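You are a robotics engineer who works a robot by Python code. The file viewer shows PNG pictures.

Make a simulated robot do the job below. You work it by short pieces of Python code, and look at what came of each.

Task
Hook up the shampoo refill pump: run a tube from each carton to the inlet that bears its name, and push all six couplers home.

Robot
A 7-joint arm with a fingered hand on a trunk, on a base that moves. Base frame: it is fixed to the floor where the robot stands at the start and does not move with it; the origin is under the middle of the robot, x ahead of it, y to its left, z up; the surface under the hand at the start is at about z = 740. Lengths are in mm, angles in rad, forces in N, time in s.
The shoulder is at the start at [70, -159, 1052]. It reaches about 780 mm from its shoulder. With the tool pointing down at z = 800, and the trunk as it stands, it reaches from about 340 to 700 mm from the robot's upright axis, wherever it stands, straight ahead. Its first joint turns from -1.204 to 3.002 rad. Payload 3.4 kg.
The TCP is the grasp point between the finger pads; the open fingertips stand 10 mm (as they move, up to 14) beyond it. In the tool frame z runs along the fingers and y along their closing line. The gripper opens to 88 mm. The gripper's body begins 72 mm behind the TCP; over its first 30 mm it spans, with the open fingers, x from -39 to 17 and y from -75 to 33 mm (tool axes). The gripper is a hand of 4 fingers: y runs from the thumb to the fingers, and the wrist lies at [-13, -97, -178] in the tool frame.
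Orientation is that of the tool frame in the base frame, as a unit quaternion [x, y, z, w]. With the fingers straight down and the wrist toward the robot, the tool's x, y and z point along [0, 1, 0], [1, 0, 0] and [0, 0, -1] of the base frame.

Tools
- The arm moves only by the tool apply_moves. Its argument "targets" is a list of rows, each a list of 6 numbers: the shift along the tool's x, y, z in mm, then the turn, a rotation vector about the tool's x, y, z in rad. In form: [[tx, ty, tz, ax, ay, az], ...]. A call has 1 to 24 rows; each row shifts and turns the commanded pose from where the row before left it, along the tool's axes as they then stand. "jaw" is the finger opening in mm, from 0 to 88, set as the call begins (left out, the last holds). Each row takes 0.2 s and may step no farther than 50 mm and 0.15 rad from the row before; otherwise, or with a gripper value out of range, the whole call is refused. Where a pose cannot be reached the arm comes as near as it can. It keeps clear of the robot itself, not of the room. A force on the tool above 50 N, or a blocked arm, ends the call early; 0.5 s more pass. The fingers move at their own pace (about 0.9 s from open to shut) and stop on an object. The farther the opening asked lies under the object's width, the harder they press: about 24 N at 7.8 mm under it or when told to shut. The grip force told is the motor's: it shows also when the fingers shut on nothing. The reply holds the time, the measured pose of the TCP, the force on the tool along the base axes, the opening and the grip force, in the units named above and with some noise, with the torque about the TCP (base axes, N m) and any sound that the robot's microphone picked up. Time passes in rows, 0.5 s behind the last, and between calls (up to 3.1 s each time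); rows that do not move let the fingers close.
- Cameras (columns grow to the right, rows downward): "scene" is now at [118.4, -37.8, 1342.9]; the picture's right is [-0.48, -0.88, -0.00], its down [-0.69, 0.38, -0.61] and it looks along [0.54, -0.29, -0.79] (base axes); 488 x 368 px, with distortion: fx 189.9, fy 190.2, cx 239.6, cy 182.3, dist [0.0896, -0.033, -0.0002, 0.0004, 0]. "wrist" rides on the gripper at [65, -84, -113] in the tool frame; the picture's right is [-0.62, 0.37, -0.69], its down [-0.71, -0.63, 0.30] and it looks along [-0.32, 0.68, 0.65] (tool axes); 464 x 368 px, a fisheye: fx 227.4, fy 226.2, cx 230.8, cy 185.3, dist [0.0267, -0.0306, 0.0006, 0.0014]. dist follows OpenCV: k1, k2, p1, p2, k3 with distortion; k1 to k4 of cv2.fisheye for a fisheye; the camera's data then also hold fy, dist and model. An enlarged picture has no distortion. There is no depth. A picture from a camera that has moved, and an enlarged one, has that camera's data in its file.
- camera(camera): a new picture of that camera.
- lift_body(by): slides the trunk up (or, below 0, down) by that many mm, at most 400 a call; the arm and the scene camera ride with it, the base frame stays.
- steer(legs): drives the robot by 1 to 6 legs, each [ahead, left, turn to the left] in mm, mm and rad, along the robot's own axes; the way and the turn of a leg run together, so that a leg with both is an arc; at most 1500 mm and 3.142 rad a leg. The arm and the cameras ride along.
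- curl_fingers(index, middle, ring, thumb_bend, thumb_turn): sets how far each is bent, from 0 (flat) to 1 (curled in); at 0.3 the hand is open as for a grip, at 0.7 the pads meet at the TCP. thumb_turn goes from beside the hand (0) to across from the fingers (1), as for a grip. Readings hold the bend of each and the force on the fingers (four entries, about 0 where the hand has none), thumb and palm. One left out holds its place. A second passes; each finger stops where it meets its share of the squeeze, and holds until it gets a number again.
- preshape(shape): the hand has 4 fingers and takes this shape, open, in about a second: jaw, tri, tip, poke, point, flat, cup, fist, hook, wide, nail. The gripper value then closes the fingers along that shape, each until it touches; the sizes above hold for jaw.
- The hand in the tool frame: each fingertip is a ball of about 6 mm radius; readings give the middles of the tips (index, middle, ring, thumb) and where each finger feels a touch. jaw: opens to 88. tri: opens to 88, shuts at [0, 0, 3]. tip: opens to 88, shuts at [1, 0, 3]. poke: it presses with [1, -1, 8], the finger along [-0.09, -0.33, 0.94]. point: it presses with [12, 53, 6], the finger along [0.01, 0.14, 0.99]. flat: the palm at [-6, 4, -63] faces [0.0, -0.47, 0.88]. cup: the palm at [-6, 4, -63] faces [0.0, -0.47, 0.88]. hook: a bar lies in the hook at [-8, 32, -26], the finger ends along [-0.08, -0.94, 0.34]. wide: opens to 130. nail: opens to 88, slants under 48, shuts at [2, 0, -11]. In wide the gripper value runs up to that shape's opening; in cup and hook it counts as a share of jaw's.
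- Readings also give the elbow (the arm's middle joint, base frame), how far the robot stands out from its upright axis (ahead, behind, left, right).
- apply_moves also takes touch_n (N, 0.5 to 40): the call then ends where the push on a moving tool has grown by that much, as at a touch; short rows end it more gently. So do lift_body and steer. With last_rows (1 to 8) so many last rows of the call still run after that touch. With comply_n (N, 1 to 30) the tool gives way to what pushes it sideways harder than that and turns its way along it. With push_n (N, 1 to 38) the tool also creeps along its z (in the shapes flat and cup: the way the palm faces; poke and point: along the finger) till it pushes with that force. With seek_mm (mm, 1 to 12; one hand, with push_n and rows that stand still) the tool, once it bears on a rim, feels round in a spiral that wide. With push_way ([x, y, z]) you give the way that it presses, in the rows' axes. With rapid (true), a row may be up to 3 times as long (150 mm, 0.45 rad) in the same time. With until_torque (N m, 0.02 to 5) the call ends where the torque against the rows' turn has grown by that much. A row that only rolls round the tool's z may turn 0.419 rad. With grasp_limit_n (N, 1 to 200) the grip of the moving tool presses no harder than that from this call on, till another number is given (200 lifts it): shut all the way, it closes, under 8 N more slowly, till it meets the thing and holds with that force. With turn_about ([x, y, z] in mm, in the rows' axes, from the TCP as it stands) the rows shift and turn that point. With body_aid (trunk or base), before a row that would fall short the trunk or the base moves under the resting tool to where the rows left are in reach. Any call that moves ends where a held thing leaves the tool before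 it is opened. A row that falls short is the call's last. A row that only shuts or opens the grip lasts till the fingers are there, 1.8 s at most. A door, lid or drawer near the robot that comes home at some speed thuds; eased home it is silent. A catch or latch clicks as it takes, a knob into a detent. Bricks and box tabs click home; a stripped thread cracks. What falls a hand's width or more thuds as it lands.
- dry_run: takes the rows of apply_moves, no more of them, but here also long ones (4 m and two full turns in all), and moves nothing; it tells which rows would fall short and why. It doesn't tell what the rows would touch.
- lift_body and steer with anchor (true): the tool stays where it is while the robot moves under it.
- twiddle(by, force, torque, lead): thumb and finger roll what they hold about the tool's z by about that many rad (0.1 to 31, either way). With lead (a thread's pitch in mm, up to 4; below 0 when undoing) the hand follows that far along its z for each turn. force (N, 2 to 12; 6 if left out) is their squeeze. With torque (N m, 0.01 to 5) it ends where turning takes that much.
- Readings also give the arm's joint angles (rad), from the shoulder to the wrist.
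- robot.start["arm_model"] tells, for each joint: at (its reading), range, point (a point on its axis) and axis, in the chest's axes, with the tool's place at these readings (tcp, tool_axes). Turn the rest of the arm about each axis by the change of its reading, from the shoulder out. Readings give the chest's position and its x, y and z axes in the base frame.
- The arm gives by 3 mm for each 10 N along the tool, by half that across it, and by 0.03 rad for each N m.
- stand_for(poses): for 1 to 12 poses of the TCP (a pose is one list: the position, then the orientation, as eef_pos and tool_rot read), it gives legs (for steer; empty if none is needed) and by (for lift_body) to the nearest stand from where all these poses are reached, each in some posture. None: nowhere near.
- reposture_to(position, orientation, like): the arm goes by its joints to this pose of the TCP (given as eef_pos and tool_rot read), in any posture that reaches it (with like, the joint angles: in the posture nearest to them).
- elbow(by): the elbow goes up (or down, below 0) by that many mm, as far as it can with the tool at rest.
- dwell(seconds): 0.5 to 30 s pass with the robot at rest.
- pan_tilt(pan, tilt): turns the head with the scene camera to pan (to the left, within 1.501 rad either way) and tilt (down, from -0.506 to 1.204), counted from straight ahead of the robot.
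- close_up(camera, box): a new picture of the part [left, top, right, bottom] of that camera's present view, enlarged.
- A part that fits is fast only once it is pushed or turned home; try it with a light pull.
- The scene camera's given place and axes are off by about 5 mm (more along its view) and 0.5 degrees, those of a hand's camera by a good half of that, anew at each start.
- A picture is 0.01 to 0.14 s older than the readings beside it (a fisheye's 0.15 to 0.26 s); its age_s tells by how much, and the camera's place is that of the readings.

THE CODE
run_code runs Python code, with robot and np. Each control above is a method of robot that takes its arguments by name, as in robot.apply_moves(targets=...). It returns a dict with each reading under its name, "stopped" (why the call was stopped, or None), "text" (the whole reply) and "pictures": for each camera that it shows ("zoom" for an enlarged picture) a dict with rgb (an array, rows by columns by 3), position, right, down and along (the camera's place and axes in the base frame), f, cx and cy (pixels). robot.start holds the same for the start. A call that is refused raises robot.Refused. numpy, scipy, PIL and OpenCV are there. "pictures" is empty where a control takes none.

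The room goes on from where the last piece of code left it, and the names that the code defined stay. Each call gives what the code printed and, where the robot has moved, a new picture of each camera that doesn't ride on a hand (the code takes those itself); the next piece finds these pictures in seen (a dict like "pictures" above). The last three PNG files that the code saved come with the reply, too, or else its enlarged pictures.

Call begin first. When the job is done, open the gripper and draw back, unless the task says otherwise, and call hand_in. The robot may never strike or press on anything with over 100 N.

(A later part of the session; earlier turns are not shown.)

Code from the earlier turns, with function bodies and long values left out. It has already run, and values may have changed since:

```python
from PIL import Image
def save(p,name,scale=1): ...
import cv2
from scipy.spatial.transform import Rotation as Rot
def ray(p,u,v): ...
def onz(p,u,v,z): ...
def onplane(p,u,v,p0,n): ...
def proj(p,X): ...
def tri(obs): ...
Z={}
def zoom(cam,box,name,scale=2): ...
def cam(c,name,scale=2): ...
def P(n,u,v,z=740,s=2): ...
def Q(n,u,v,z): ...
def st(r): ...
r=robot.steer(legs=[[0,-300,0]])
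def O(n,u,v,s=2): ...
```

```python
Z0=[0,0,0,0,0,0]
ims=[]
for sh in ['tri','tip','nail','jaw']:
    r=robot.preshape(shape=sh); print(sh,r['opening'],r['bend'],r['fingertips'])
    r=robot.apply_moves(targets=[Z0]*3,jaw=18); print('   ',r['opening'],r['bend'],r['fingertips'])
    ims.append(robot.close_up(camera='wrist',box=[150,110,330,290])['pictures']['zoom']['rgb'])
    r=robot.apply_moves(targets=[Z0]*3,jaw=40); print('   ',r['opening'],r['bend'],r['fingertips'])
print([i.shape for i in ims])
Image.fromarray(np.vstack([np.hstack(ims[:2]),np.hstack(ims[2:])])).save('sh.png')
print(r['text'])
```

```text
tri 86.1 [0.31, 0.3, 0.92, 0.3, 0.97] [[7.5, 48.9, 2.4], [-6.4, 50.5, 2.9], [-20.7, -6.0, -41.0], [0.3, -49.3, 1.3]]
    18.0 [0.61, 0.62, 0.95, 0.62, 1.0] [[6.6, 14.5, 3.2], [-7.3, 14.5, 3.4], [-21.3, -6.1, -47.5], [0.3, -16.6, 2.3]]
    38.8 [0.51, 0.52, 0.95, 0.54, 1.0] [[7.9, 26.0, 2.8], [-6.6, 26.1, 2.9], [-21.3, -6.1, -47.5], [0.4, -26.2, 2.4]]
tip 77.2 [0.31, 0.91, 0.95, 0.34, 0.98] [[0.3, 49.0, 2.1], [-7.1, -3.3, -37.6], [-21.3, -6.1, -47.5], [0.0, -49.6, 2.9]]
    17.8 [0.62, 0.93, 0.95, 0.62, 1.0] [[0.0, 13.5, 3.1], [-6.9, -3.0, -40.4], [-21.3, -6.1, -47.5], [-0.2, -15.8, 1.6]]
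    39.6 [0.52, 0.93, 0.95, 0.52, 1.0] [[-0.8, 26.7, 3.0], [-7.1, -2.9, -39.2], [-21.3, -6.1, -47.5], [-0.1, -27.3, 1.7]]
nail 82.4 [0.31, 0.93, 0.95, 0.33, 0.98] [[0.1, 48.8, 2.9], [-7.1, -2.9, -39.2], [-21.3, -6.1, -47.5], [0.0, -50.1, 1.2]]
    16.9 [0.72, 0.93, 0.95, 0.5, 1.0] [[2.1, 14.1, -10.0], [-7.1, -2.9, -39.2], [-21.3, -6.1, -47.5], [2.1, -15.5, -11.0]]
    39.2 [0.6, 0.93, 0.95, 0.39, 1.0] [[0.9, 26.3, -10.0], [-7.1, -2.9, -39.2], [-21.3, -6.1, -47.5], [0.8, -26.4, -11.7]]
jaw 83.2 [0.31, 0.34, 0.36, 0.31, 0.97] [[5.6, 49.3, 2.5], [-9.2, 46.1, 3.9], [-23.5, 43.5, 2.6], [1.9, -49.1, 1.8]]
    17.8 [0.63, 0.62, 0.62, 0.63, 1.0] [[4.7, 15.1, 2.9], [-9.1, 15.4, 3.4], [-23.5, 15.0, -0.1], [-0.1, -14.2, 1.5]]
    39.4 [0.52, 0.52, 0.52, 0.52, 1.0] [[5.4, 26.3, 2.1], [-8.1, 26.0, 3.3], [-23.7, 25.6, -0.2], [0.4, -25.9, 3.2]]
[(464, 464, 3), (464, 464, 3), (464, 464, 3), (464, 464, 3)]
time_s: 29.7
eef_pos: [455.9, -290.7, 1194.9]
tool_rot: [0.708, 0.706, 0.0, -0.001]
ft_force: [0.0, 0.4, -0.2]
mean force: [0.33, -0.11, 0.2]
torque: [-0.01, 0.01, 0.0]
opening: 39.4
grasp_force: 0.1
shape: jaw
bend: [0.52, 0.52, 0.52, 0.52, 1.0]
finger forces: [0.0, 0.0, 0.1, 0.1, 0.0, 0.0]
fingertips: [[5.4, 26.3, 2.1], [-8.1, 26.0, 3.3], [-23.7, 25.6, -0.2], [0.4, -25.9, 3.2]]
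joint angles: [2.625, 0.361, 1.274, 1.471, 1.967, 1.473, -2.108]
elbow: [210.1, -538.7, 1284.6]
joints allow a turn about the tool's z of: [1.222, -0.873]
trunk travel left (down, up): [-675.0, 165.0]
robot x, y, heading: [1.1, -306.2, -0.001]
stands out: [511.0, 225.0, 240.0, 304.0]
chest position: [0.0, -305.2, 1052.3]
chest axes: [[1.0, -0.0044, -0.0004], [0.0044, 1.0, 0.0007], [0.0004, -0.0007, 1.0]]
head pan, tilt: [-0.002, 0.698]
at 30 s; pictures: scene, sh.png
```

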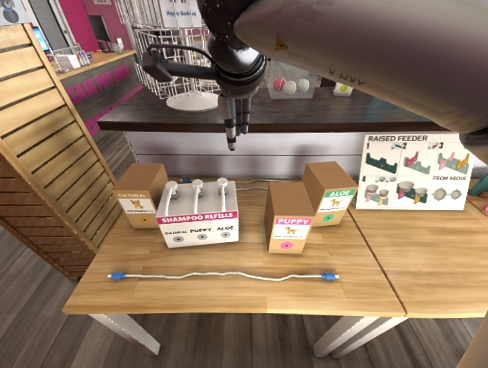

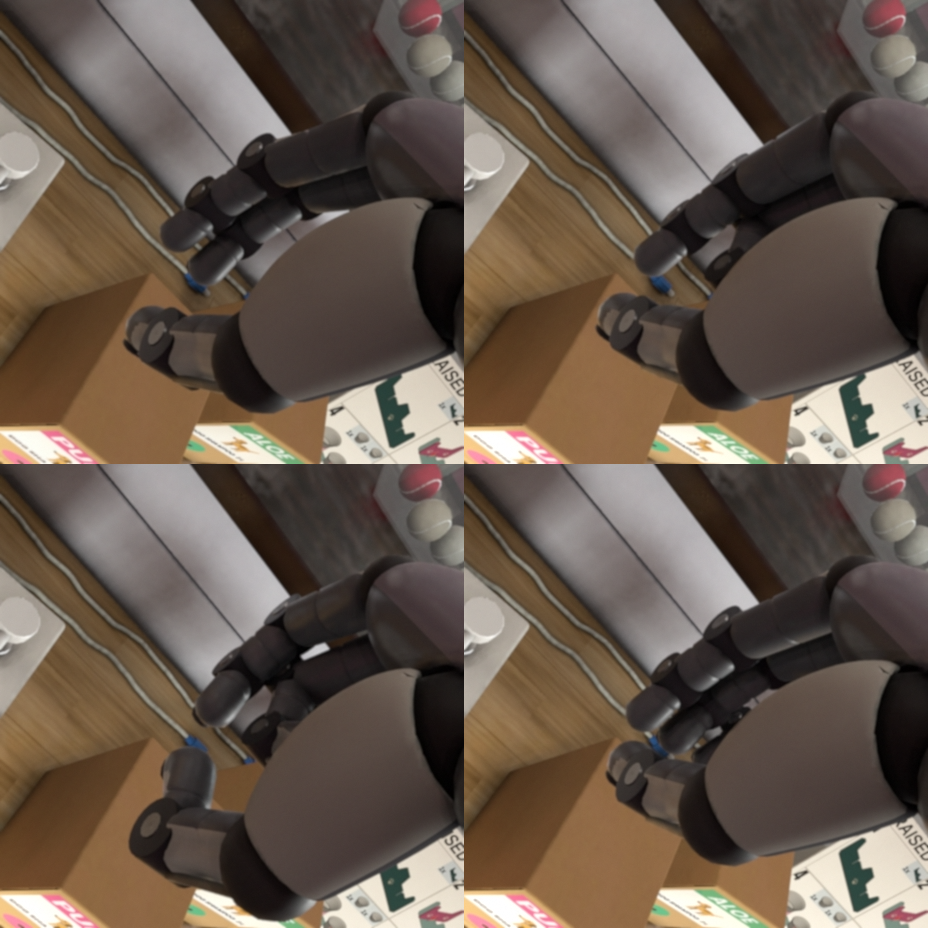

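```python
from scipy.optimize import least_squares
AM=robot.start['arm_model']
AT=np.array(AM['at']);PT=np.array(AM['point']);AX=np.array(AM['axis']);AX/=np.linalg.norm(AX,axis=1)[:,None]
RG=np.array(AM['range']);TCP0=np.array(AM['tcp']);R0=Rot.from_matrix(np.array(AM['tool_axes']).T).as_matrix()
def rv(v): return Rot.from_rotvec(v).as_matrix()
def Rz(a): return rv([0,0,a])
def rod(k,a):
    K=np.array([[0,-k[2],k[1]],[k[2],0,-k[0]],[-k[1],k[0],0]]);return np.eye(3)+np.sin(a)*K+(1-np.cos(a))*K@K
def fk(q):
    R=np.eye(3);t=np.zeros(3);pts=[];axs=[]
    for i in range(7):
        pts.append(R@PT[i]+t);axs.append(R@AX[i])
        Ri=rod(AX[i],q[i]-AT[i]); t=t+R@(PT[i]-Ri@PT[i]); R=R@Ri
    return R@TCP0+t,R@R0,np.array(pts),np.array(axs)
def ik(p,R,base,q0,it=60):
    # base=(x,y,heading,chest z)
    Rb=Rz(base[2]);tb=np.array([base[0],base[1],base[3]])
    pl=Rb.T@(np.array(p)-tb);Rl=Rb.T@R;q=np.array(q0,float)
    for k in range(it):
        x,Rx,pts,axs=fk(q)
        e=np.r_[(pl-x)/300,Rot.from_matrix(Rl@Rx.T).as_rotvec()]
        if np.linalg.norm(e)<1e-3: break
        J=np.vstack([np.cross(axs,x-pts).T/300,axs.T])
        dq=J.T@np.linalg.solve(J@J.T+0.003*np.eye(6),e)
        m=np.abs(dq).max()
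        if m>0.4: dq*=0.4/m
        q=np.clip(q+dq,RG[:,0]+.02,RG[:,1]-.02)
    return q,np.linalg.norm(e),pts@Rb.T+tb
rng=np.random.default_rng(0)
def iks(p,R,base,n=30):
    out=[]
    for i in range(n):
        q,e,pts=ik(p,R,base,rng.uniform(RG[:,0],RG[:,1]))
        if e<2e-3: out.append((float(np.minimum(q-RG[:,0],RG[:,1]-q).min()),q,pts))
    return sorted(out,key=lambda s:-s[0])
def gR(yaw,a,mirror=False,roll=0):
    d=np.array([np.cos(yaw),np.sin(yaw),0]);U=np.array([0,0,1.])
    z=d*np.sin(a)-U*np.cos(a);x=d*np.cos(a)+U*np.sin(a)
    if mirror:x=-x
    return rod(d,roll)@np.stack([x,np.cross(z,x),z],1)
D=np.pi/180
def show(nm,p,R,base,k=3,n=30):
    s=iks(p,R,base,n);print(nm,base,len(s))
    for m,q,pts in s[:k]: print('   m%.2f'%m,q.round(2),'elbow',pts[3].round(),'wrist',pts[5].round())
show('ins normal pump',[500,-185,790],gR(0,40*D),(0,-100,0,1150))
show('ins mirror pump',[500,-185,790],gR(0,35*D,True),(0,-100,0,1150))
show('pick left',[410,64,750],gR(90*D,40*D),(0,0,0,1150))
show('pick right',[405,-590,750],gR(-90*D,35*D,True),(0,-300,0,1150))
show('back',[880,-355,745],gR(90*D,0),(200,-300,45*D,1217))
show('back',[880,-355,745],gR(90*D,0),(280,-200,0,1217))
```

```text
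ins normal pump (0, -100, 0, 1150) 17
   m0.44 [ 1.69  0.04  0.59  1.7  -2.09 -1.4  -2.56] elbow [ 351. -253. 1160.] wrist [376. -88. 918.]
   m0.43 [1.55 0.2  0.79 1.7  0.88 1.57 0.46] elbow [ 347. -294. 1125.] wrist [376. -88. 918.]
   m0.41 [ 1.71  0.01  0.56  1.7  -2.06 -1.37 -2.54] elbow [ 350. -245. 1165.] wrist [376. -88. 918.]
ins mirror pump (0, -100, 0, 1150) 18
   m0.70 [ 1.12  0.99  1.45  1.81 -1.96 -0.3  -0.86] elbow [ 228. -476. 1070.] wrist [ 409. -282.  943.]
   m0.70 [ 1.79  0.67  0.52  1.81  2.02 -0.23  1.9 ] elbow [ 297. -422. 1176.] wrist [ 408. -282.  943.]
   m0.70 [ 1.71  0.76  0.65  1.81 -0.92  0.14 -1.53] elbow [ 285. -439. 1158.] wrist [ 408. -282.  943.]
pick left (0, 0, 0, 1150) 10
   m0.61 [ 1.39  0.47  0.77  1.9  -0.31  0.77 -0.19] elbow [ 320. -268. 1085.] wrist [313. -60. 878.]
   m0.61 [ 1.23  0.59  0.98  1.9  -0.26  0.72 -0.44] elbow [ 296. -295. 1054.] wrist [313. -60. 878.]
   m0.61 [ 0.89  0.71  1.38  1.9  -0.13  0.66 -0.88] elbow [ 246. -318. 1001.] wrist [313. -60. 878.]
pick right (0, -300, 0, 1150) 10
   m0.46 [ 0.87  1.17  1.45  2.05  0.04  1.35 -1.94] elbow [ 171. -704. 1061.] wrist [ 308. -498.  903.]
   m0.46 [ 0.57  1.16  1.8   2.05 -0.01  1.35 -2.06] elbow [ 149. -704. 1039.] wrist [ 308. -498.  903.]
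   m0.46 [ 1.59  0.94  0.58  2.05  0.2   1.3  -1.54] elbow [ 248. -674. 1130.] wrist [ 308. -498.  903.]
back (200, -300, 0.7853981633974483, 1217) 15
   m1.09 [ 1.46  0.97  0.36  1.12  0.37  0.26 -0.68] elbow [ 635. -408. 1173.] wrist [ 783. -368.  923.]
   m1.09 [ 1.51  0.87  0.16  1.12  0.15  0.24 -0.28] elbow [ 639. -383. 1178.] wrist [ 783. -368.  923.]
   m1.09 [ 1.44  1.    0.42  1.12  0.42  0.27 -0.78] elbow [ 634. -414. 1171.] wrist [ 783. -368.  923.]
back (280, -200, 0, 1217) 15
   m0.87 [ 1.28  0.47  0.95  1.05  0.72  0.41 -1.67] elbow [ 594. -463. 1126.] wrist [ 783. -368.  923.]
   m0.86 [ 1.29  0.46  0.91  1.05  0.72  0.4  -1.64] elbow [ 595. -461. 1129.] wrist [ 783. -368.  923.]
   m0.80 [ 0.9   0.55  1.72  1.05  0.59  0.62 -2.2 ] elbow [ 550. -480. 1063.] wrist [ 783. -368.  923.]
at 30 s; pictures: none, as the robot has not moved
```

```python
LAST={}
def upd(r):
    LAST.update(r); return r
def pose(r=None):
    r=r or LAST
    return np.array(r['eef_pos'],float),Rot.from_quat(r['tool_rot']).as_matrix()
def quat(R): return [float(x) for x in Rot.from_matrix(R).as_quat()]
def base(r=None):
    r=r or LAST
    c=r['chest position'];a=r['chest axes'];return (c[0],c[1],float(np.arctan2(a[0][1],a[0][0])),c[2])
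def rows_between(p0,Ra,p1,Rb,step=30,astep=0.1,n=None):
    w=Rot.from_matrix(Ra.T@Rb).as_rotvec()
    n=n or max(1,int(np.ceil(max(np.linalg.norm(p1-p0)/step,np.linalg.norm(w)/astep))))
    rows=[];R=Ra.copy()
    for i in range(n):
        rows.append([float(x) for x in np.r_[R.T@(p1-p0)/n,w/n]]);R=R@rv(w/n)
    return rows
def mv(rows,**kw):
    return upd(robot.apply_moves(targets=rows,**kw))
def goto(p,R=None,step=30,astep=0.1,quiet=False,**kw):
    p0,Ra=pose();p=np.array(p,float);R=Ra if R is None else R
    rows=rows_between(p0,Ra,p,R,step,astep)
    for i in range(0,len(rows),24):
        r=mv(rows[i:i+24],**kw)
        if r['stopped']: print('STOP',r['stopped']);break
    p1,R1=pose()
    if not quiet: print('at',p1.round(1),'err',(p1-p).round(1),'aerr %.3f'%np.linalg.norm(Rot.from_matrix(R1.T@R).as_rotvec()),'F',r['ft_force'],'q',np.round(r['joint angles'],2),'elb',np.round(r['elbow']))
    return r
def dry(p,R=None):
    p0,Ra=pose();R=Ra if R is None else R
    rows=rows_between(p0,Ra,np.array(p,float),R,n=12)
    print(robot.dry_run(targets=rows)['text'])
upd(robot.dwell(seconds=0.5))
print(base(),np.array(LAST['chest axes']))
q=LAST['joint angles'];x,Rx,_,_=fk(q);b=base();print(Rz(b[2])@x+[b[0],b[1],b[3]],LAST['eef_pos'])
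show('t',[400,-330,1120],gR(0,40*D),base(),k=8)
dry([400,-330,1120],gR(0,40*D))
```

```text
(0.0, -305.2, -0.004399971605663162, 1052.3) [[ 1.    -0.004 -0.   ]
 [ 0.004  1.     0.001]
 [ 0.    -0.001  1.   ]]
[ 455.395 -288.399 1196.364] [455.9, -290.7, 1194.9]
t (0.0, -305.2, -0.004399971605663162, 1052.3) 4
   m0.02 [ 2.95  0.15  1.01  1.96  2.06  1.63 -0.11] elbow [ 138. -481. 1325.] wrist [ 276. -233. 1248.]
   m0.02 [2.57 0.3  1.35 1.96 1.81 1.99 0.03] elbow [ 222. -520. 1281.] wrist [ 276. -233. 1248.]
   m0.02 [2.57 0.3  1.35 1.96 1.81 1.99 0.03] elbow [ 222. -520. 1281.] wrist [ 276. -233. 1248.]
   m0.02 [2.57 0.3  1.35 1.96 1.81 1.99 0.03] elbow [ 222. -520. 1281.] wrist [ 276. -233. 1248.]
every row is in reach
fingertips at the last pose, as now bent (base frame): [[406.0, -355.0, 1122.0], [395.0, -355.0, 1113.0], [383.0, -355.0, 1106.0], [402.0, -302.0, 1119.0]]
at 30 s; pictures: scene
```

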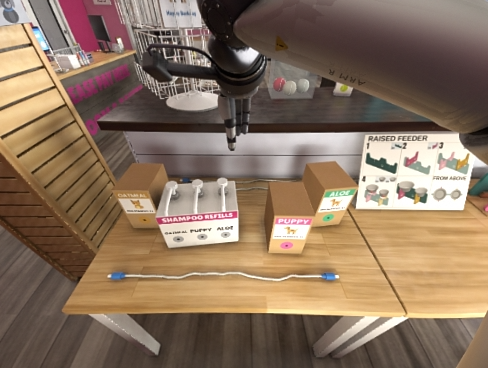

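```python
upd(robot.lift_body(by=130)); st(LAST)
Rt=gR(45*D,35*D)
show('t',[430,-330,1030],Rt,base(),k=8)
dry([430,-330,1030],Rt)
```

```text
t 32.2 pos [455.4, -288.6, 1325.3] rot [0.708, 0.706, 0.0, -0.001] F [-0.6, 0.3, 0.1] T [0.0, -0.03, 0.01] open 39.4 grip 0.1 stopped None
t (-0.7, -305.5, -0.004399971605663162, 1183.7) 7
   m0.06 [ 1.29  0.74  1.76  2.45  0.56  1.86 -0.67] elbow [ 286. -632. 1126.] wrist [ 282. -341. 1168.]
   m0.06 [ 2.81 -0.15  0.51  2.45  0.93  0.65  0.48] elbow [ 181. -409. 1436.] wrist [ 282. -341. 1168.]
   m0.06 [ 2.33  0.47  0.83  2.45  0.93  1.26 -0.05] elbow [ 268. -572. 1349.] wrist [ 282. -341. 1168.]
   m0.06 [ 1.35  0.74  1.71  2.45  0.59  1.84 -0.63] elbow [ 288. -633. 1138.] wrist [ 282. -341. 1168.]
   m0.02 [ 2.94 -0.38  0.46  2.45  0.75  0.46  0.81] elbow [ 146. -348. 1428.] wrist [ 282. -341. 1168.]
   m0.02 [ 2.18  0.57  0.96  2.45 -2.25 -1.39  2.98] elbow [ 280. -597. 1313.] wrist [ 282. -341. 1168.]
   m0.02 [ 2.94 -0.38  0.46  2.45  0.75  0.46  0.81] elbow [ 146. -348. 1428.] wrist [ 282. -341. 1169.]
every row is in reach
fingertips at the last pose, as now bent (base frame): [[453.0, -346.0, 1031.0], [445.0, -354.0, 1023.0], [436.0, -363.0, 1018.0], [413.0, -311.0, 1028.0]]
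at 32 s; pictures: scene
```

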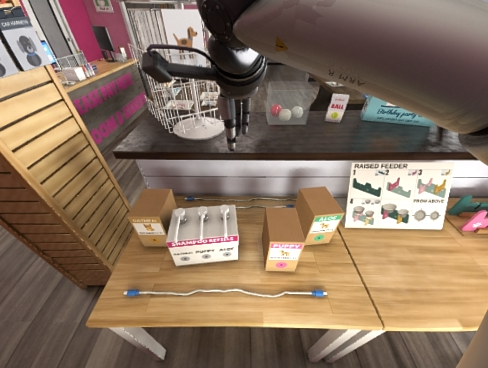

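```python
from scipy import ndimage as ndi
PORT={'cO':[594,37,792],'pO':[511,-104,791],'pP':[519,-183,791],'pA':[526,-262,791],'cP':[484,-465,792],'cA':[600,-640,792]}
PORT={k:np.array(v,float) for k,v in PORT.items()}
def zoom_at(c,X,raw=None,half=40):
    raw=raw or robot.camera(camera=c)['pictures'][c]
    u,v=proj(raw,X)[0];H,W=raw['rgb'].shape[:2]
    if not(8<u<W-8 and 8<v<H-8): return None
    u=min(max(u,half),W-half);v=min(max(v,half),H-half)
    return robot.close_up(camera=c,box=[int(u-half),int(v-half),int(u+half),int(v+half)])['pictures']['zoom']
def blob(p,X,tol_mm=16):
    u,v=proj(p,X)[0];d=np.dot(X-p['position'],p['along']);s=p['f']/d
    g=ndi.gaussian_filter(p['rgb'].astype(float).max(2),0.8)
    resp=ndi.gaussian_filter(g,5*s)-ndi.gaussian_filter(g,1.6*s)
    yy,xx=np.mgrid[:g.shape[0],:g.shape[1]]
    resp[(xx-u)**2+(yy-v)**2>(tol_mm*s)**2]=-1e9
    y,x=np.unravel_index(resp.argmax(),g.shape)
    rr=np.hypot(xx-x,yy-y)
    lo=g[rr<1.5*s+1].min();hi=np.median(g[(rr>6*s)&(rr<9*s)])
    m=(g<(lo+hi)/2)&(rr<7*s);lab,_=ndi.label(m);m=lab==lab[y,x]
    if lab[y,x]==0: return None
    m2=ndi.binary_dilation(m,iterations=2);w=np.clip((hi*0.8+lo*0.2-g)/(0.6*(hi-lo)),0,1)*m2
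    return (w*xx).sum()/w.sum(),(w*yy).sum()/w.sum(),m.sum()/s/s,hi-lo,s
OBS=[]
def crop(p,u,v,R,size=200,mark=True):
    M=np.array([[size/(2*R),0,size/2-u*size/(2*R)],[0,size/(2*R),size/2-v*size/(2*R)]])
    im=cv2.warpAffine(p['rgb'],M,(size,size),flags=cv2.INTER_CUBIC)
    if mark: cv2.drawMarker(im,(size//2,size//2),(255,0,0),cv2.MARKER_CROSS,10,1)
    return im
def sight(cams=('scene',),keys=None):
    tiles=[]
    for c in cams:
        raw=robot.camera(camera=c)['pictures'][c]
        for k in (keys or PORT):
            X=PORT[k]
            if np.dot(X-raw['position'],raw['along'])<0.45*np.linalg.norm(X-raw['position']): continue
            p=zoom_at(c,X,raw)
            if p is None: continue
            b=blob(p,X)
            if b is None: continue
            OBS.append(dict(c=c,k=k,p={a:p[a] for a in p if a!='rgb'},u=b[0],v=b[1],area=b[2],con=b[3]))
            im=crop(p,b[0],b[1],25*b[4],160);cv2.putText(im,'%d %s %d'%(len(OBS)-1,k,b[2]),(2,14),0,0.5,(0,0,255),1);tiles.append(im)
    return tiles
def sheet(tiles,name,cols=6):
    tiles=list(tiles)
    while len(tiles)%cols: tiles.append(np.zeros_like(tiles[0]))
    Image.fromarray(np.vstack([np.hstack(tiles[i:i+cols]) for i in range(0,len(tiles),cols)])).save(name)
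T=sight()
zoom('scene',[165,170,325,240],'e1')
for pan,tilt in [(0.5,1.1),(-0.5,1.1),(0,1.2),(0.0,0.55)]:
    robot.pan_tilt(pan=pan,tilt=tilt);T+=sight()
sheet(T,'t.png')
```

```text
at 38 s; pictures: scene, e1.png, t.png
```

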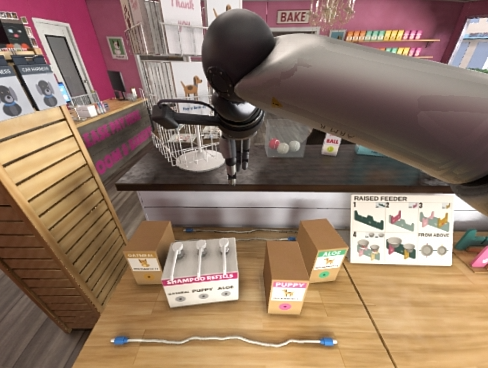

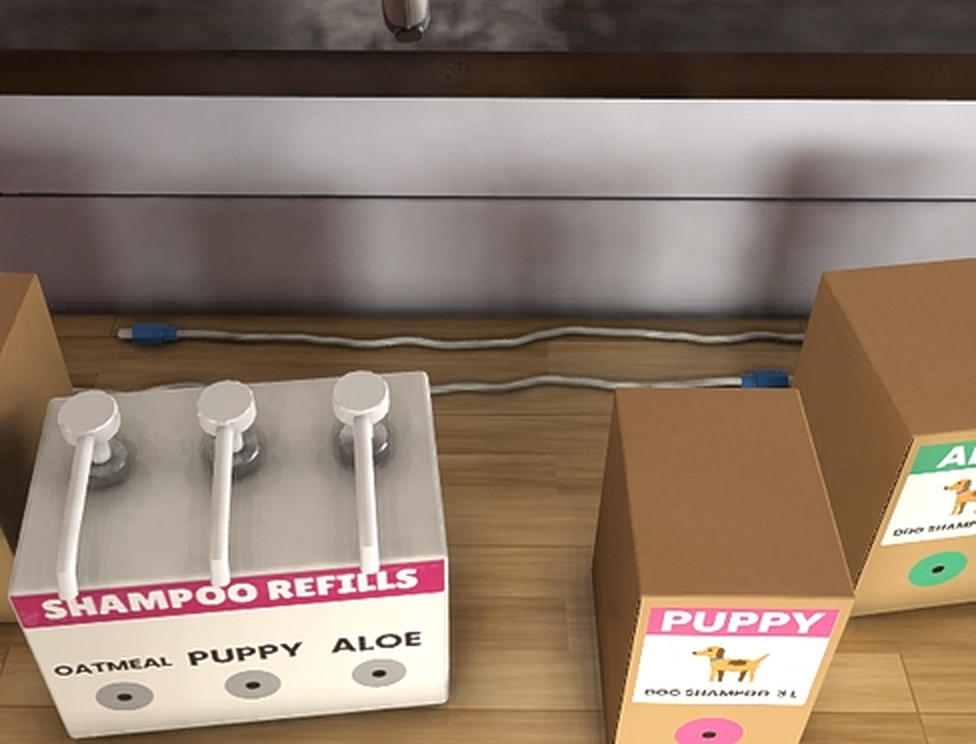

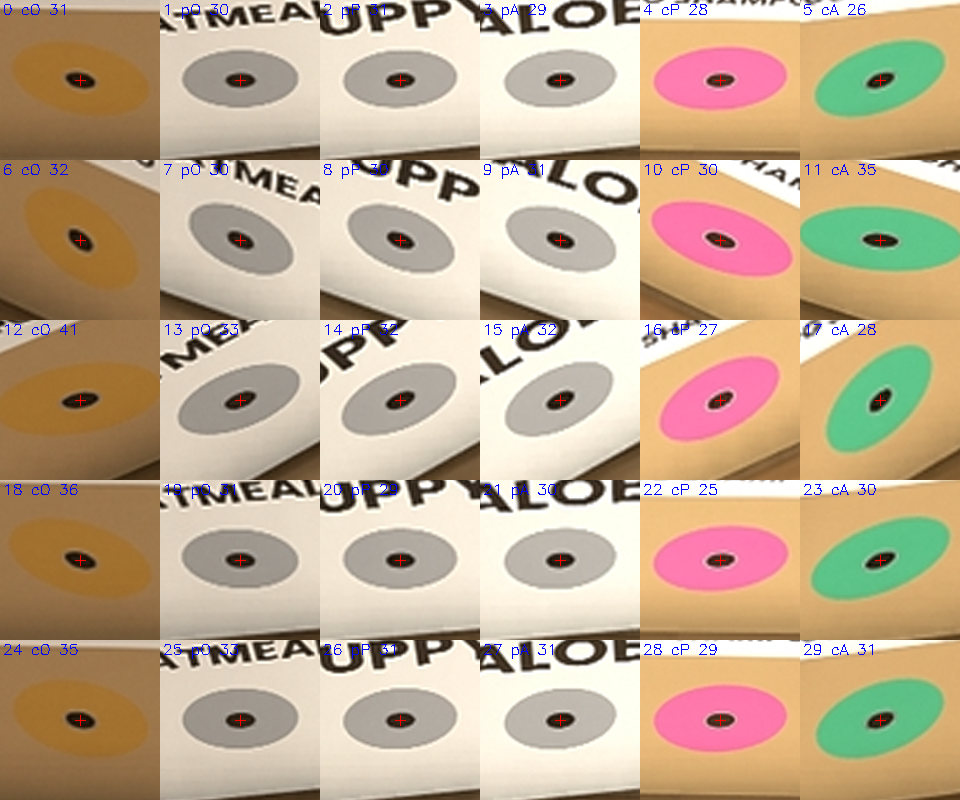

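```python
upd(robot.steer(legs=[[-150,0,0]])); 
robot.pan_tilt(pan=0,tilt=0.85)
T=sight()
Rt=gR(45*D,35*D)
show('t',[380,-300,980],Rt,base(),k=5)
dry([380,-300,980],Rt)
goto([380,-300,980],Rt,step=25,astep=0.06)
cam('wrist','w')
T+=sight(('wrist',))
sheet(T,'t.png')
```

```text
t (-150.6, -304.7, -0.005799934963979348, 1181.6) 13
   m0.49 [ 1.43  0.59  1.51  2.01  0.54  1.52 -0.66] elbow [ 163. -595. 1144.] wrist [ 232. -311. 1118.]
   m0.43 [ 1.28  0.58  1.66  2.01  0.47  1.57 -0.76] elbow [ 157. -595. 1114.] wrist [ 232. -311. 1118.]
   m0.31 [ 0.86  0.46  2.11  2.01  0.19  1.69 -1.11] elbow [ 125. -568. 1023.] wrist [ 232. -311. 1118.]
   m0.23 [ 1.37  0.59  1.57  2.01 -2.63 -1.54  2.44] elbow [ 161. -596. 1132.] wrist [ 232. -311. 1118.]
   m0.07 [ 2.49 -0.33  0.34  2.01  0.91  0.52  0.47] elbow [  98. -364. 1374.] wrist [ 232. -311. 1118.]
every row is in reach
fingertips at the last pose, as now bent (base frame): [[403.0, -315.0, 981.0], [395.0, -323.0, 973.0], [386.0, -333.0, 967.0], [363.0, -281.0, 978.0]]
at [ 383.1 -300.   981.1] err [3.1 0.  1.1] aerr 0.002 F [-0.4, 0.9, -0.1] q [ 2.1   0.3   0.8   2.    0.86  1.09 -0.16] elb [ 163. -529. 1305.]
at 45 s; pictures: scene, w.png, t.png
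```

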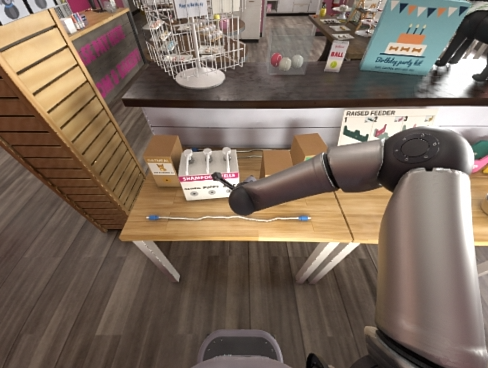

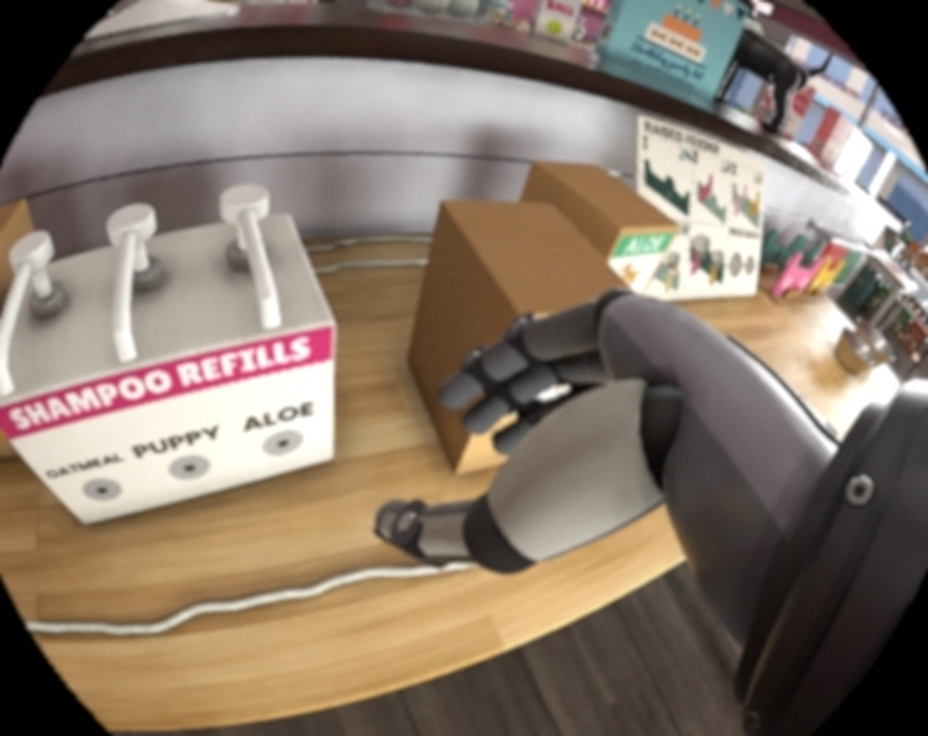

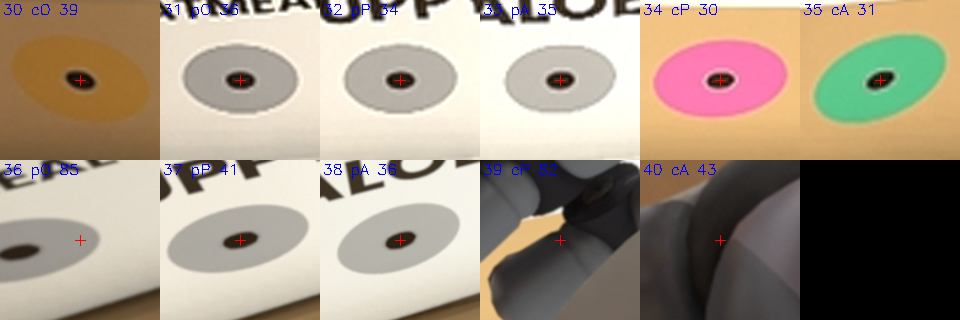

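```python
upd(robot.preshape(shape='tri'))
upd(robot.elbow(by=-200)); print(LAST['elbow'],LAST['joint angles'])
T=[]
for p,R in [([380,-200,880],gR(45*D,35*D)),([400,-250,850],gR(10*D,45*D)),([380,-120,860],gR(30*D,55*D)),([380,-200,880],gR(70*D,15*D)),([380,-430,860],gR(30*D,45*D)),([380,-550,880],gR(30*D,45*D))]:
    goto(p,R,step=30,astep=0.08); upd(robot.dwell(seconds=0.5))
    T+=sight(('wrist',))
T+=sight()
sheet(T,'t.png',8)
```

```text
[166.8, -593.1, 1163.0] [1.606, 0.578, 1.415, 2.019, 0.674, 1.484, -0.607]
at [ 375.7 -198.1  880.3] err [-4.3  1.9  0.3] aerr 0.002 F [-0.3, -0.5, 0.3] q [ 1.42  0.17  1.29  1.68  0.52  1.47 -0.42] elb [ 194. -485. 1106.]
at [ 403.1 -252.   849.3] err [ 3.1 -2.  -0.7] aerr 0.005 F [0.2, 1.3, 0.4] q [1.26 0.04 1.3  1.37 0.47 1.76 0.  ] elb [ 184. -446. 1064.]
at [ 379.3 -120.8  857.2] err [-0.7 -0.8 -2.8] aerr 0.005 F [-1.1, -0.5, -0.3] q [ 1.24 -0.22  1.17  1.25  0.29  1.57  0.05] elb [ 166. -380. 1068.]
at [ 379.4 -200.5  881.5] err [-0.6 -0.5  1.5] aerr 0.005 F [0.0, -0.4, -0.5] q [ 1.6   0.15  1.15  1.58  0.84  1.16 -0.97] elb [ 200. -478. 1170.]
at [ 382.2 -429.2  861. ] err [2.2 0.8 1. ] aerr 0.003 F [0.1, 0.9, -0.2] q [ 1.45  0.78  1.01  1.97  0.18  1.31 -0.06] elb [ 128. -641. 1138.]
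at [ 377.8 -550.3  880.5] err [-2.2 -0.3  0.5] aerr 0.003 F [0.4, 0.3, -0.4] q [ 1.61  1.15  0.89  2.02  0.09  1.01 -0.18] elb [  51. -708. 1166.]
at 63 s; pictures: scene, t.png
```

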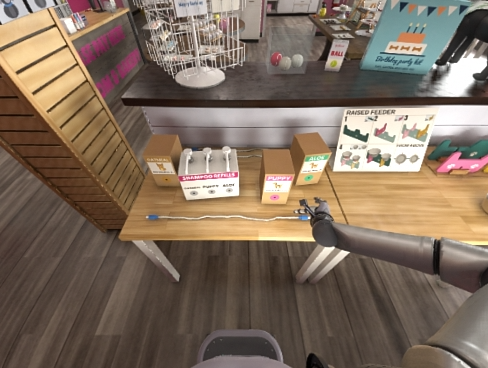

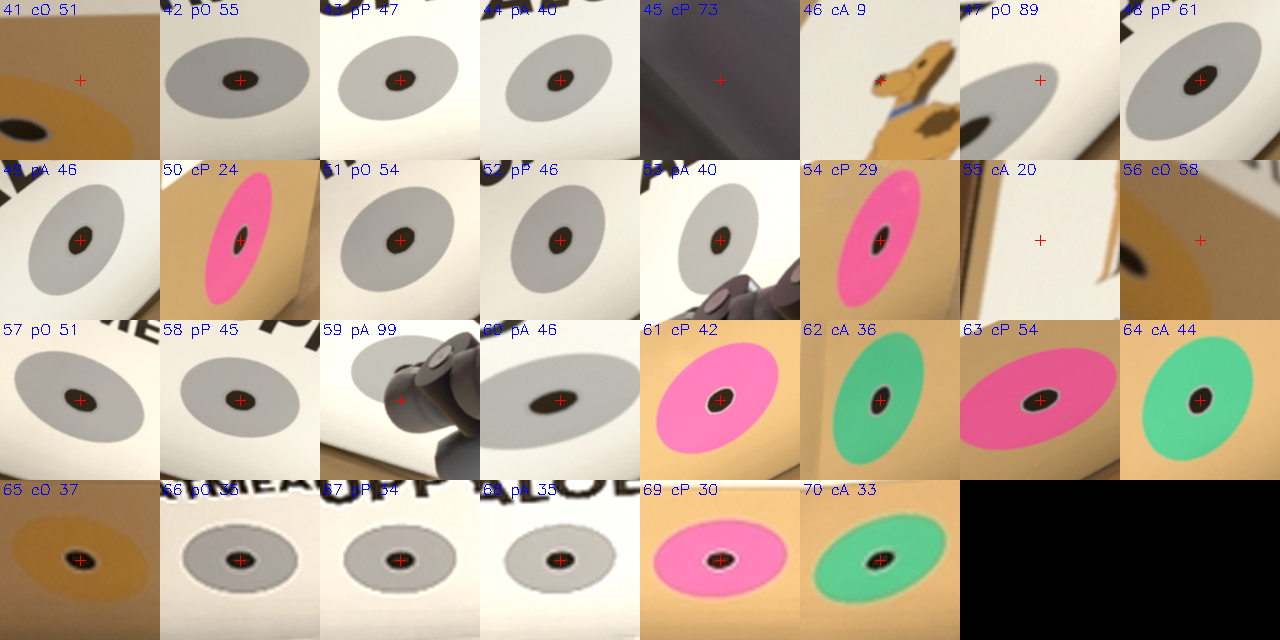

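```python
BAD={36,39,40,41,45,46,47,55,56,59,60}
CAL={'scene':np.zeros(6),'wrist':np.zeros(6)}
def fix(p,c,cal=None):
    cal=CAL[c] if cal is None else cal
    M=np.stack([p['right'],p['down'],p['along']],1)
    U,_,Vt=np.linalg.svd(M);M=U@Vt
    q=dict(p);q['position']=p['position']+M@cal[:3];M2=M@rv(cal[3:]/1000)
    q['right'],q['down'],q['along']=M2.T;return q
def bundle(verbose=True):
    keys=list(PORT);ob=[(i,o) for i,o in enumerate(OBS) if i not in BAD]
    def res(x):
        cal={'scene':x[:6],'wrist':x[6:12]};X=dict(zip(keys,x[12:].reshape(-1,3)));r=[]
        for i,o in ob:
            p=fix(o['p'],o['c'],cal[o['c']]);oo,d=ray(p,o['u'],o['v']);r+=list(np.cross(X[o['k']]-oo,d))
        return np.r_[r,x[:3]/6,x[3:6]/9,x[6:9]/3.5,x[9:12]/5]
    s=least_squares(res,np.r_[CAL['scene'],CAL['wrist'],np.concatenate([PORT[k] for k in keys])],loss='soft_l1')
    CAL['scene']=s.x[:6];CAL['wrist']=s.x[6:12]
    for k,X in zip(keys,s.x[12:].reshape(-1,3)): PORT[k]=X
    e=np.linalg.norm(s.fun[:-12].reshape(-1,3),axis=1)
    print(CAL);print({k:v.round(1) for k,v in PORT.items()})
    if verbose: print({i:round(float(a),1) for (i,o),a in zip(ob,e)})
bundle()
for i in range(6):
    r=upd(robot.dwell(seconds=0.5));c=robot.camera(camera='wrist')['pictures']['wrist']
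    print(r['eef_pos'],r['tool_rot'],r['chest position'],c['position'],c['along'])
```

```text
{'scene': array([-2.745,  0.866, -4.035, -8.998, -4.304, -5.953]), 'wrist': array([ 0.353,  1.015,  6.669,  0.385,  2.175, -2.89 ])}
{'cO': array([587.7,  47.5, 790.2]), 'pO': array([506. , -95.4, 789.2]), 'pP': array([ 513.9, -175.1,  789.6]), 'pA': array([ 521.8, -254.8,  789.9]), 'cP': array([ 482. , -459.3,  789.8]), 'cA': array([ 599.8, -636.3,  789.2])}
{0: 0.2, 1: 0.1, 2: 0.1, 3: 0.2, 4: 0.1, 5: 0.2, 6: 0.3, 7: 0.2, 8: 0.3, 9: 0.3, 10: 0.1, 11: 0.4, 12: 0.1, 13: 0.2, 14: 0.2, 15: 0.1, 16: 0.4, 17: 0.3, 18: 0.2, 19: 0.1, 20: 0.2, 21: 0.1, 22: 0.2, 23: 0.1, 24: 0.1, 25: 0.0, 26: 0.1, 27: 0.1, 28: 0.2, 29: 0.0, 30: 0.0, 31: 0.2, 32: 0.1, 33: 0.1, 34: 0.2, 35: 0.2, 37: 0.8, 38: 1.2, 42: 0.5, 43: 0.3, 44: 0.3, 48: 0.3, 49: 0.3, 50: 0.2, 51: 0.4, 52: 0.6, 53: 0.4, 54: 0.3, 57: 0.3, 58: 0.3, 61: 0.6, 62: 0.4, 63: 0.7, 64: 0.2, 65: 0.0, 66: 0.2, 67: 0.1, 68: 0.1, 69: 0.3, 70: 0.2}
[377.9, -550.1, 880.4] [0.892, 0.24, 0.37, -0.098] [-150.5, -305.9, 1178.1] [ 308.6 -494.9 1005.1] [ 0.545 -0.477 -0.69 ]
[377.9, -550.0, 880.4] [0.892, 0.24, 0.37, -0.098] [-150.5, -305.9, 1178.1] [ 308.6 -494.9 1005.1] [ 0.545 -0.477 -0.69 ]
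[377.9, -550.1, 880.4] [0.892, 0.24, 0.37, -0.098] [-150.5, -305.9, 1178.1] [ 308.6 -494.9 1005.1] [ 0.545 -0.477 -0.689]
[377.9, -550.1, 880.4] [0.892, 0.24, 0.37, -0.098] [-150.5, -305.9, 1178.1] [ 308.6 -494.9 1005.1] [ 0.545 -0.477 -0.69 ]
[377.9, -550.1, 880.4] [0.892, 0.24, 0.37, -0.098] [-150.5, -305.9, 1178.1] [ 308.6 -494.9 1005.1] [ 0.545 -0.477 -0.689]
[377.9, -550.1, 880.4] [0.892, 0.24, 0.37, -0.098] [-150.5, -305.9, 1178.1] [ 308.6 -494.9 1005.1] [ 0.545 -0.477 -0.689]
at 66 s; pictures: scene
```

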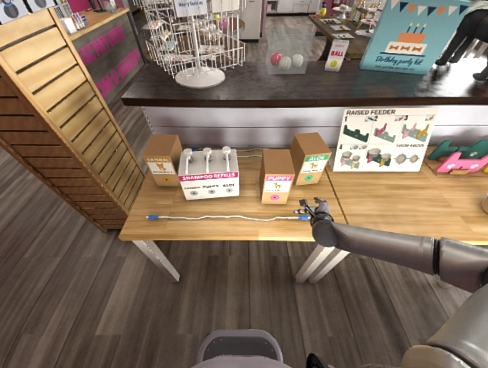

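```python
ZC={}
def C(n):
    return fix(Z[n],ZC.get(n,'scene'))
ZC.update({'c2':'wrist','w':'wrist'})
def O(n,u,v,s=2): return (C(n),(u+.5)/s-.5,(v+.5)/s-.5)
def P(n,u,v,z=740,s=2): return onz(*O(n,u,v,s),z)
def zoom(c,box,name,scale=2):
    r=robot.close_up(camera=c,box=[int(b) for b in box]); p=r['pictures']['zoom']; Z[name]=p; ZC[name]=c; save(p,name+'.png',scale); return p
def cam(c,name,scale=2):
    r=robot.camera(camera=c); p=r['pictures'][c]; Z[name]=p; ZC[name]=c; save(p,name+'.png',scale); return p
def zat(c,X,name,half=40,scale=2):
    p=zoom_at(c,np.array(X,float),half=half); Z[name]=p; ZC[name]=c; save(p,name+'.png',scale); return p
G={}
G['oBL']=tri([O('a3',340,660),O('d1',192,524)])
G['oFL']=tri([O('a3',78,330),O('d1',48,273)]);G['oFR']=tri([O('a3',458,209),O('d1',280,276)])
G['oRL']=tri([O('b1',347,426),O('d1',181,94)]);G['oRR']=tri([O('b1',518,390),O('d1',380,95)])
G['pumpBL']=tri([O('a3',795,665),O('d1',421,659)]);G['pumpFL']=tri([O('a3',695,397),O('d1',332,455)])
G['head1']=tri([O('b1',668,460),O('d1',435,232)]);G['head3']=tri([O('b1',894,388),O('d1',778,210)]);G['spout']=tri([O('b1',740,600),O('d1',401,443)])
G['pBL']=tri([O('a2',254,587),O('d2',168,696)]);G['pBR']=tri([O('a2',494,487),O('d2',388,699)])
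G['pFL']=tri([O('a2',354,177),O('d2',213,446)]);G['pFR']=tri([O('a2',642,70),O('d2',486,447)])
G['aFL']=tri([O('b2',501,346),O('d2',552,271)]);G['aFR']=tri([O('b2',628,298),O('d2',768,247)]);G['aRL']=tri([O('b2',338,241),O('d2',430,93)]);G['aRR']=tri([O('b2',457,203),O('d2',617,78)])
G['ctop']=tri([O('b1',47,236),O('d3',22,257)]);G['cbot']=tri([O('b1',78,288),O('d3',38,288)])
for k,v in G.items(): print(k,v)
print('pump rear',P('d1',862,211,900),P('a3',530,130,900),'front R',P('d1',884,415,900))
print('puppy rear',P('d2',176,216,940),P('d2',403,218,940))
print('wall',P('e1',100,315),P('e1',500,317),P('e1',790,318))
print('C tube',[P('e1',u,v,z).round() for u,v,z in [(118,334,749),(134,334,749),(165,334,749),(178,334,749),(300,338,743),(440,344,743),(500,344,743),(570,331,743),(700,338,743),(800,337,743)]])
print('B tube',[P('e1',u,v,z).round() for u,v,z in [(80,390,743),(440,388,743),(500,386,743),(545,379,743),(620,385,743),(742,381,749),(788,379,749)]])
print('A L',P('a1',340,495,749),P('a1',412,468,749),P('a1',560,400,749),P('a1',620,368,749),'R',P('a2',815,520,749),P('a2',710,565,749))
print('table',P('c0',128,622),P('c0',812,630))
zat('wrist',[405,-590,749],'g1',40)
zat('scene',[405,-590,749],'g2',30)
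```

```text
oBL (array([588.849, 102.39 , 742.228]), [0.1, 0.1])
oFL (array([592.833, 105.249, 935.446]), [0.1, 0.1])
oFR (array([587.622,  -9.047, 938.068]), [0.2, 0.2])
oRL (array([739.617, 102.123, 937.64 ]), [0.5, 0.5])
oRR (array([736.353, -11.698, 938.541]), [0.3, 0.3])
pumpBL (array([503.651, -53.081, 741.984]), [0.2, 0.2])
pumpFL (array([503.943, -53.121, 908.228]), [0.0, 0.0])
head1 (array([591.439, -87.64 , 963.144]), [0.1, 0.1])
head3 (array([ 607.331, -246.429,  962.566]), [0.6, 0.6])
spout (array([482.754, -98.29 , 942.354]), [0.2, 0.2])
pBL (array([ 484.176, -403.29 ,  740.351]), [0.2, 0.2])
pBR (array([ 480.501, -515.152,  743.418]), [0.2, 0.2])
pFL (array([ 484.252, -402.785,  938.678]), [0.2, 0.2])
pFR (array([ 483.455, -516.027,  939.093]), [0.3, 0.3])
aFL (array([ 594.578, -581.495,  936.219]), [0.0, 0.0])
aFR (array([ 602.915, -686.91 ,  942.588]), [1.4, 1.4])
aRL (array([ 740.433, -560.822,  938.261]), [0.0, 0.0])
aRR (array([ 752.612, -670.655,  939.759]), [0.5, 0.5])
ctop (array([ 851.134,  235.48 , 1051.885]), [1.8, 1.8])
cbot (array([ 860.314,  240.875, 1009.261]), [0.3, 0.3])
pump rear [ 681.705 -283.635  900.   ] [659.047 -39.427 900.   ] front R [ 534.742 -297.132  900.   ]
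puppy rear [ 630.68  -404.236  940.   ] [ 629.371 -517.576  940.   ]
wall [898.86   20.501 740.   ] [ 897.03  -343.666  740.   ] [ 896.286 -607.204  740.   ]
C tube [array([866.,  -5., 749.]), array([866., -19., 749.]), array([866., -46., 749.]), array([866., -58., 749.]), array([ 867., -165.,  743.]), array([ 860., -290.,  743.]), array([ 860., -343.,  743.]), array([ 876., -406.,  743.]), array([ 868., -521.,  743.]), array([ 869., -610.,  743.])]
B tube [array([805.,  15., 743.]), array([ 808., -290.,  743.]), array([ 810., -341.,  743.]), array([ 819., -380.,  743.]), array([ 812., -444.,  743.]), array([ 811., -547.,  749.]), array([ 814., -586.,  749.])]
A L [409.306 100.025 749.   ] [408.022  86.907 749.   ] [407.704  58.853 749.   ] [408.417  47.022 749.   ] R [ 404.695 -609.629  749.   ] [ 406.44  -557.822  749.   ]
table [322.17  174.965 740.   ] [ 313.939 -751.327  740.   ]
at 66 s; pictures: g1.png, g2.png
```

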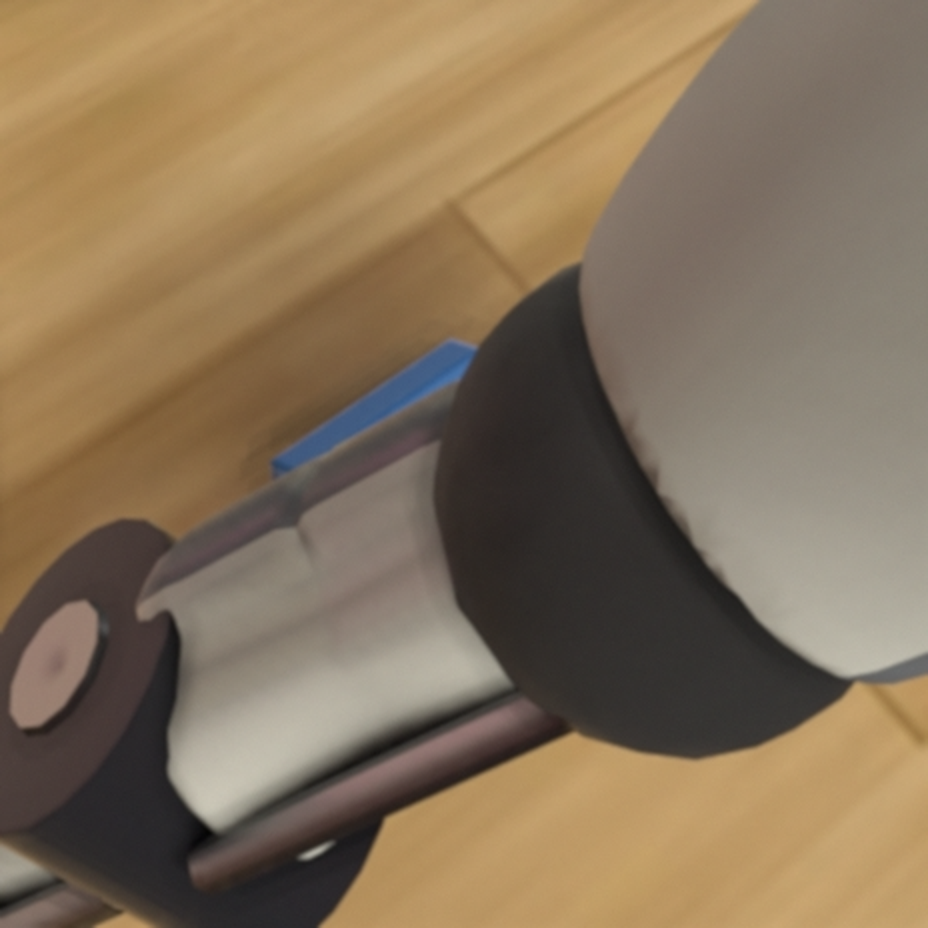

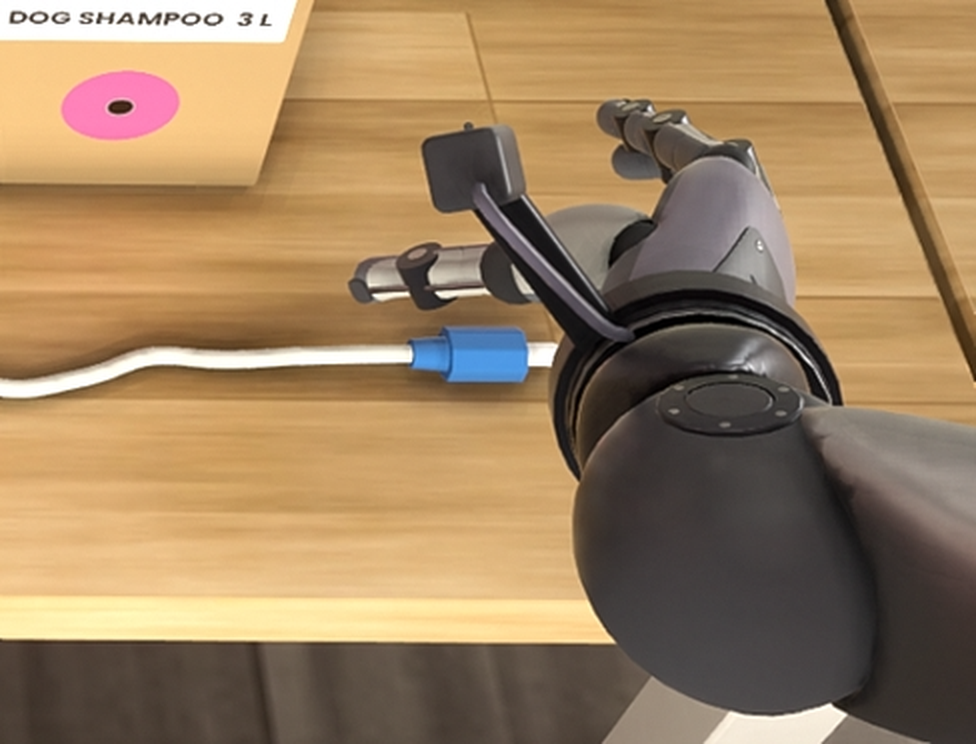

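```python
def simpath(poses,b,q0,n=8,verbose=True):
    q=np.array(q0,float);p0,Ra=fk(q)[:2];p0=Rz(b[2])@p0+[b[0],b[1],b[3]];Ra=Rz(b[2])@Ra
    for p,R in poses:
        p=np.array(p,float);w=Rot.from_matrix(Ra.T@R).as_rotvec();worst=0;mm=9;m6=9
        for i in range(1,n+1):
            q,e,pts=ik(p0+(p-p0)*i/n,Ra@rv(w*i/n),b,q);worst=max(worst,e);mm=min(mm,np.minimum(q-RG[:,0],RG[:,1]-q).min());m6=min(m6,abs(q[5]))
        if verbose: print('  e%.3f m%.2f q6min%.2f'%(worst,mm,m6),q.round(2),'elb',pts[3].round(),'wr',pts[5].round())
        p0,Ra=p,R
    return q
Rg=gR(-90*D,32*D,True);Ri=gR(7*D,32*D,True)
for b in [base(),(-50,-400,0,1180),(0,-500,0,1180),(-50,-550,0,1180)]:
    print(b);simpath([([400,-585,850],Rg),([405,-582,750],Rg),([405,-600,800],Rg),([460,-650,800],Ri),([583,-638,790],Ri)],b,LAST['joint angles'])
```

```text
(-150.5, -305.9, -0.005699938270203356, 1178.1)
  e0.000 m0.52 q6min0.92 [ 1.89  0.62  0.49  1.69  0.7   0.92 -1.7 ] elb [ 149. -616. 1230.] wr [ 303. -501. 1007.]
  e0.000 m0.86 q6min0.85 [ 1.56  0.49  0.53  1.39  0.58  0.85 -1.56] elb [ 171. -585. 1152.] wr [ 308. -498.  907.]
  e0.000 m0.91 q6min0.85 [ 1.73  0.59  0.49  1.54  0.61  0.85 -1.63] elb [ 159. -609. 1193.] wr [ 308. -516.  957.]
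  e0.080 m0.02 q6min0.07 [ 1.13  0.53  1.57  0.05 -0.49 -1.32 -2.69] elb [ 122. -632. 1082.] wr [ 367. -743.  964.]
  e0.389 m0.02 q6min1.20 [ 1.17  0.43  1.5   0.05 -0.41 -1.2  -2.61] elb [ 141. -609. 1086.] wr [ 399. -691.  973.]
(-50, -400, 0, 1180)
  e0.000 m0.41 q6min1.03 [ 1.84  0.58  0.61  2.09  0.64  1.34 -1.46] elb [ 261. -696. 1223.] wr [ 303. -501. 1007.]
  e0.001 m0.46 q6min1.26 [ 1.54  0.44  0.6   1.79  0.51  1.26 -1.34] elb [ 278. -663. 1149.] wr [ 308. -498.  907.]
  e0.000 m0.56 q6min1.27 [ 1.71  0.55  0.58  1.96  0.54  1.27 -1.4 ] elb [ 267. -691. 1190.] wr [ 308. -516.  957.]
  e0.000 m0.51 q6min0.05 [ 0.99  1.15  1.63  1.4  -0.74 -0.67 -2.28] elb [ 138. -801. 1104.] wr [ 389. -756.  958.]
  e0.002 m0.16 q6min0.70 [ 1.11  0.43  1.71  0.2  -0.68 -1.12 -2.55] elb [ 260. -649. 1067.] wr [ 511. -744.  948.]
(0, -500, 0, 1180)
  e0.000 m0.32 q6min1.08 [ 1.71  0.3   0.8   2.12  0.81  1.59 -1.29] elb [ 343. -720. 1199.] wr [ 303. -502. 1007.]
  e0.001 m0.42 q6min1.49 [ 1.46  0.18  0.7   1.82  0.66  1.49 -1.23] elb [ 344. -691. 1127.] wr [ 308. -499.  908.]
  e0.000 m0.49 q6min1.50 [ 1.6   0.28  0.71  2.01  0.7   1.52 -1.26] elb [ 344. -718. 1168.] wr [ 308. -516.  957.]
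  e0.001 m0.37 q6min0.32 [ 1.86  0.76  0.3   1.79 -2.    0.36 -0.51] elb [ 277. -845. 1214.] wr [ 389. -756.  958.]
  e0.000 m0.76 q6min0.39 [ 1.68  0.36  0.23  1.18 -2.1   0.65  0.  ] elb [ 335. -750. 1182.] wr [ 512. -744.  948.]
(-50, -550, 0, 1180)
  e0.000 m0.42 q6min1.08 [ 1.7   0.13  0.85  1.85  0.93  1.5  -1.41] elb [ 300. -724. 1199.] wr [ 303. -502. 1007.]
  e0.001 m0.42 q6min1.39 [ 1.45  0.02  0.74  1.55  0.8   1.39 -1.36] elb [ 295. -695. 1125.] wr [ 308. -498.  907.]
  e0.000 m0.44 q6min1.40 [ 1.6   0.12  0.77  1.74  0.84  1.43 -1.37] elb [ 300. -722. 1167.] wr [ 308. -516.  957.]
  e0.001 m0.56 q6min0.17 [ 1.28  0.92  1.22  1.63 -1.04 -0.29 -1.74] elb [ 200. -914. 1117.] wr [ 389. -756.  958.]
  e0.000 m0.80 q6min0.33 [ 1.14  0.49  1.54  0.84 -0.81 -0.66 -2.1 ] elb [ 256. -816. 1072.] wr [ 512. -744.  948.]
at 66 s; pictures: none, as the robot has not moved
```

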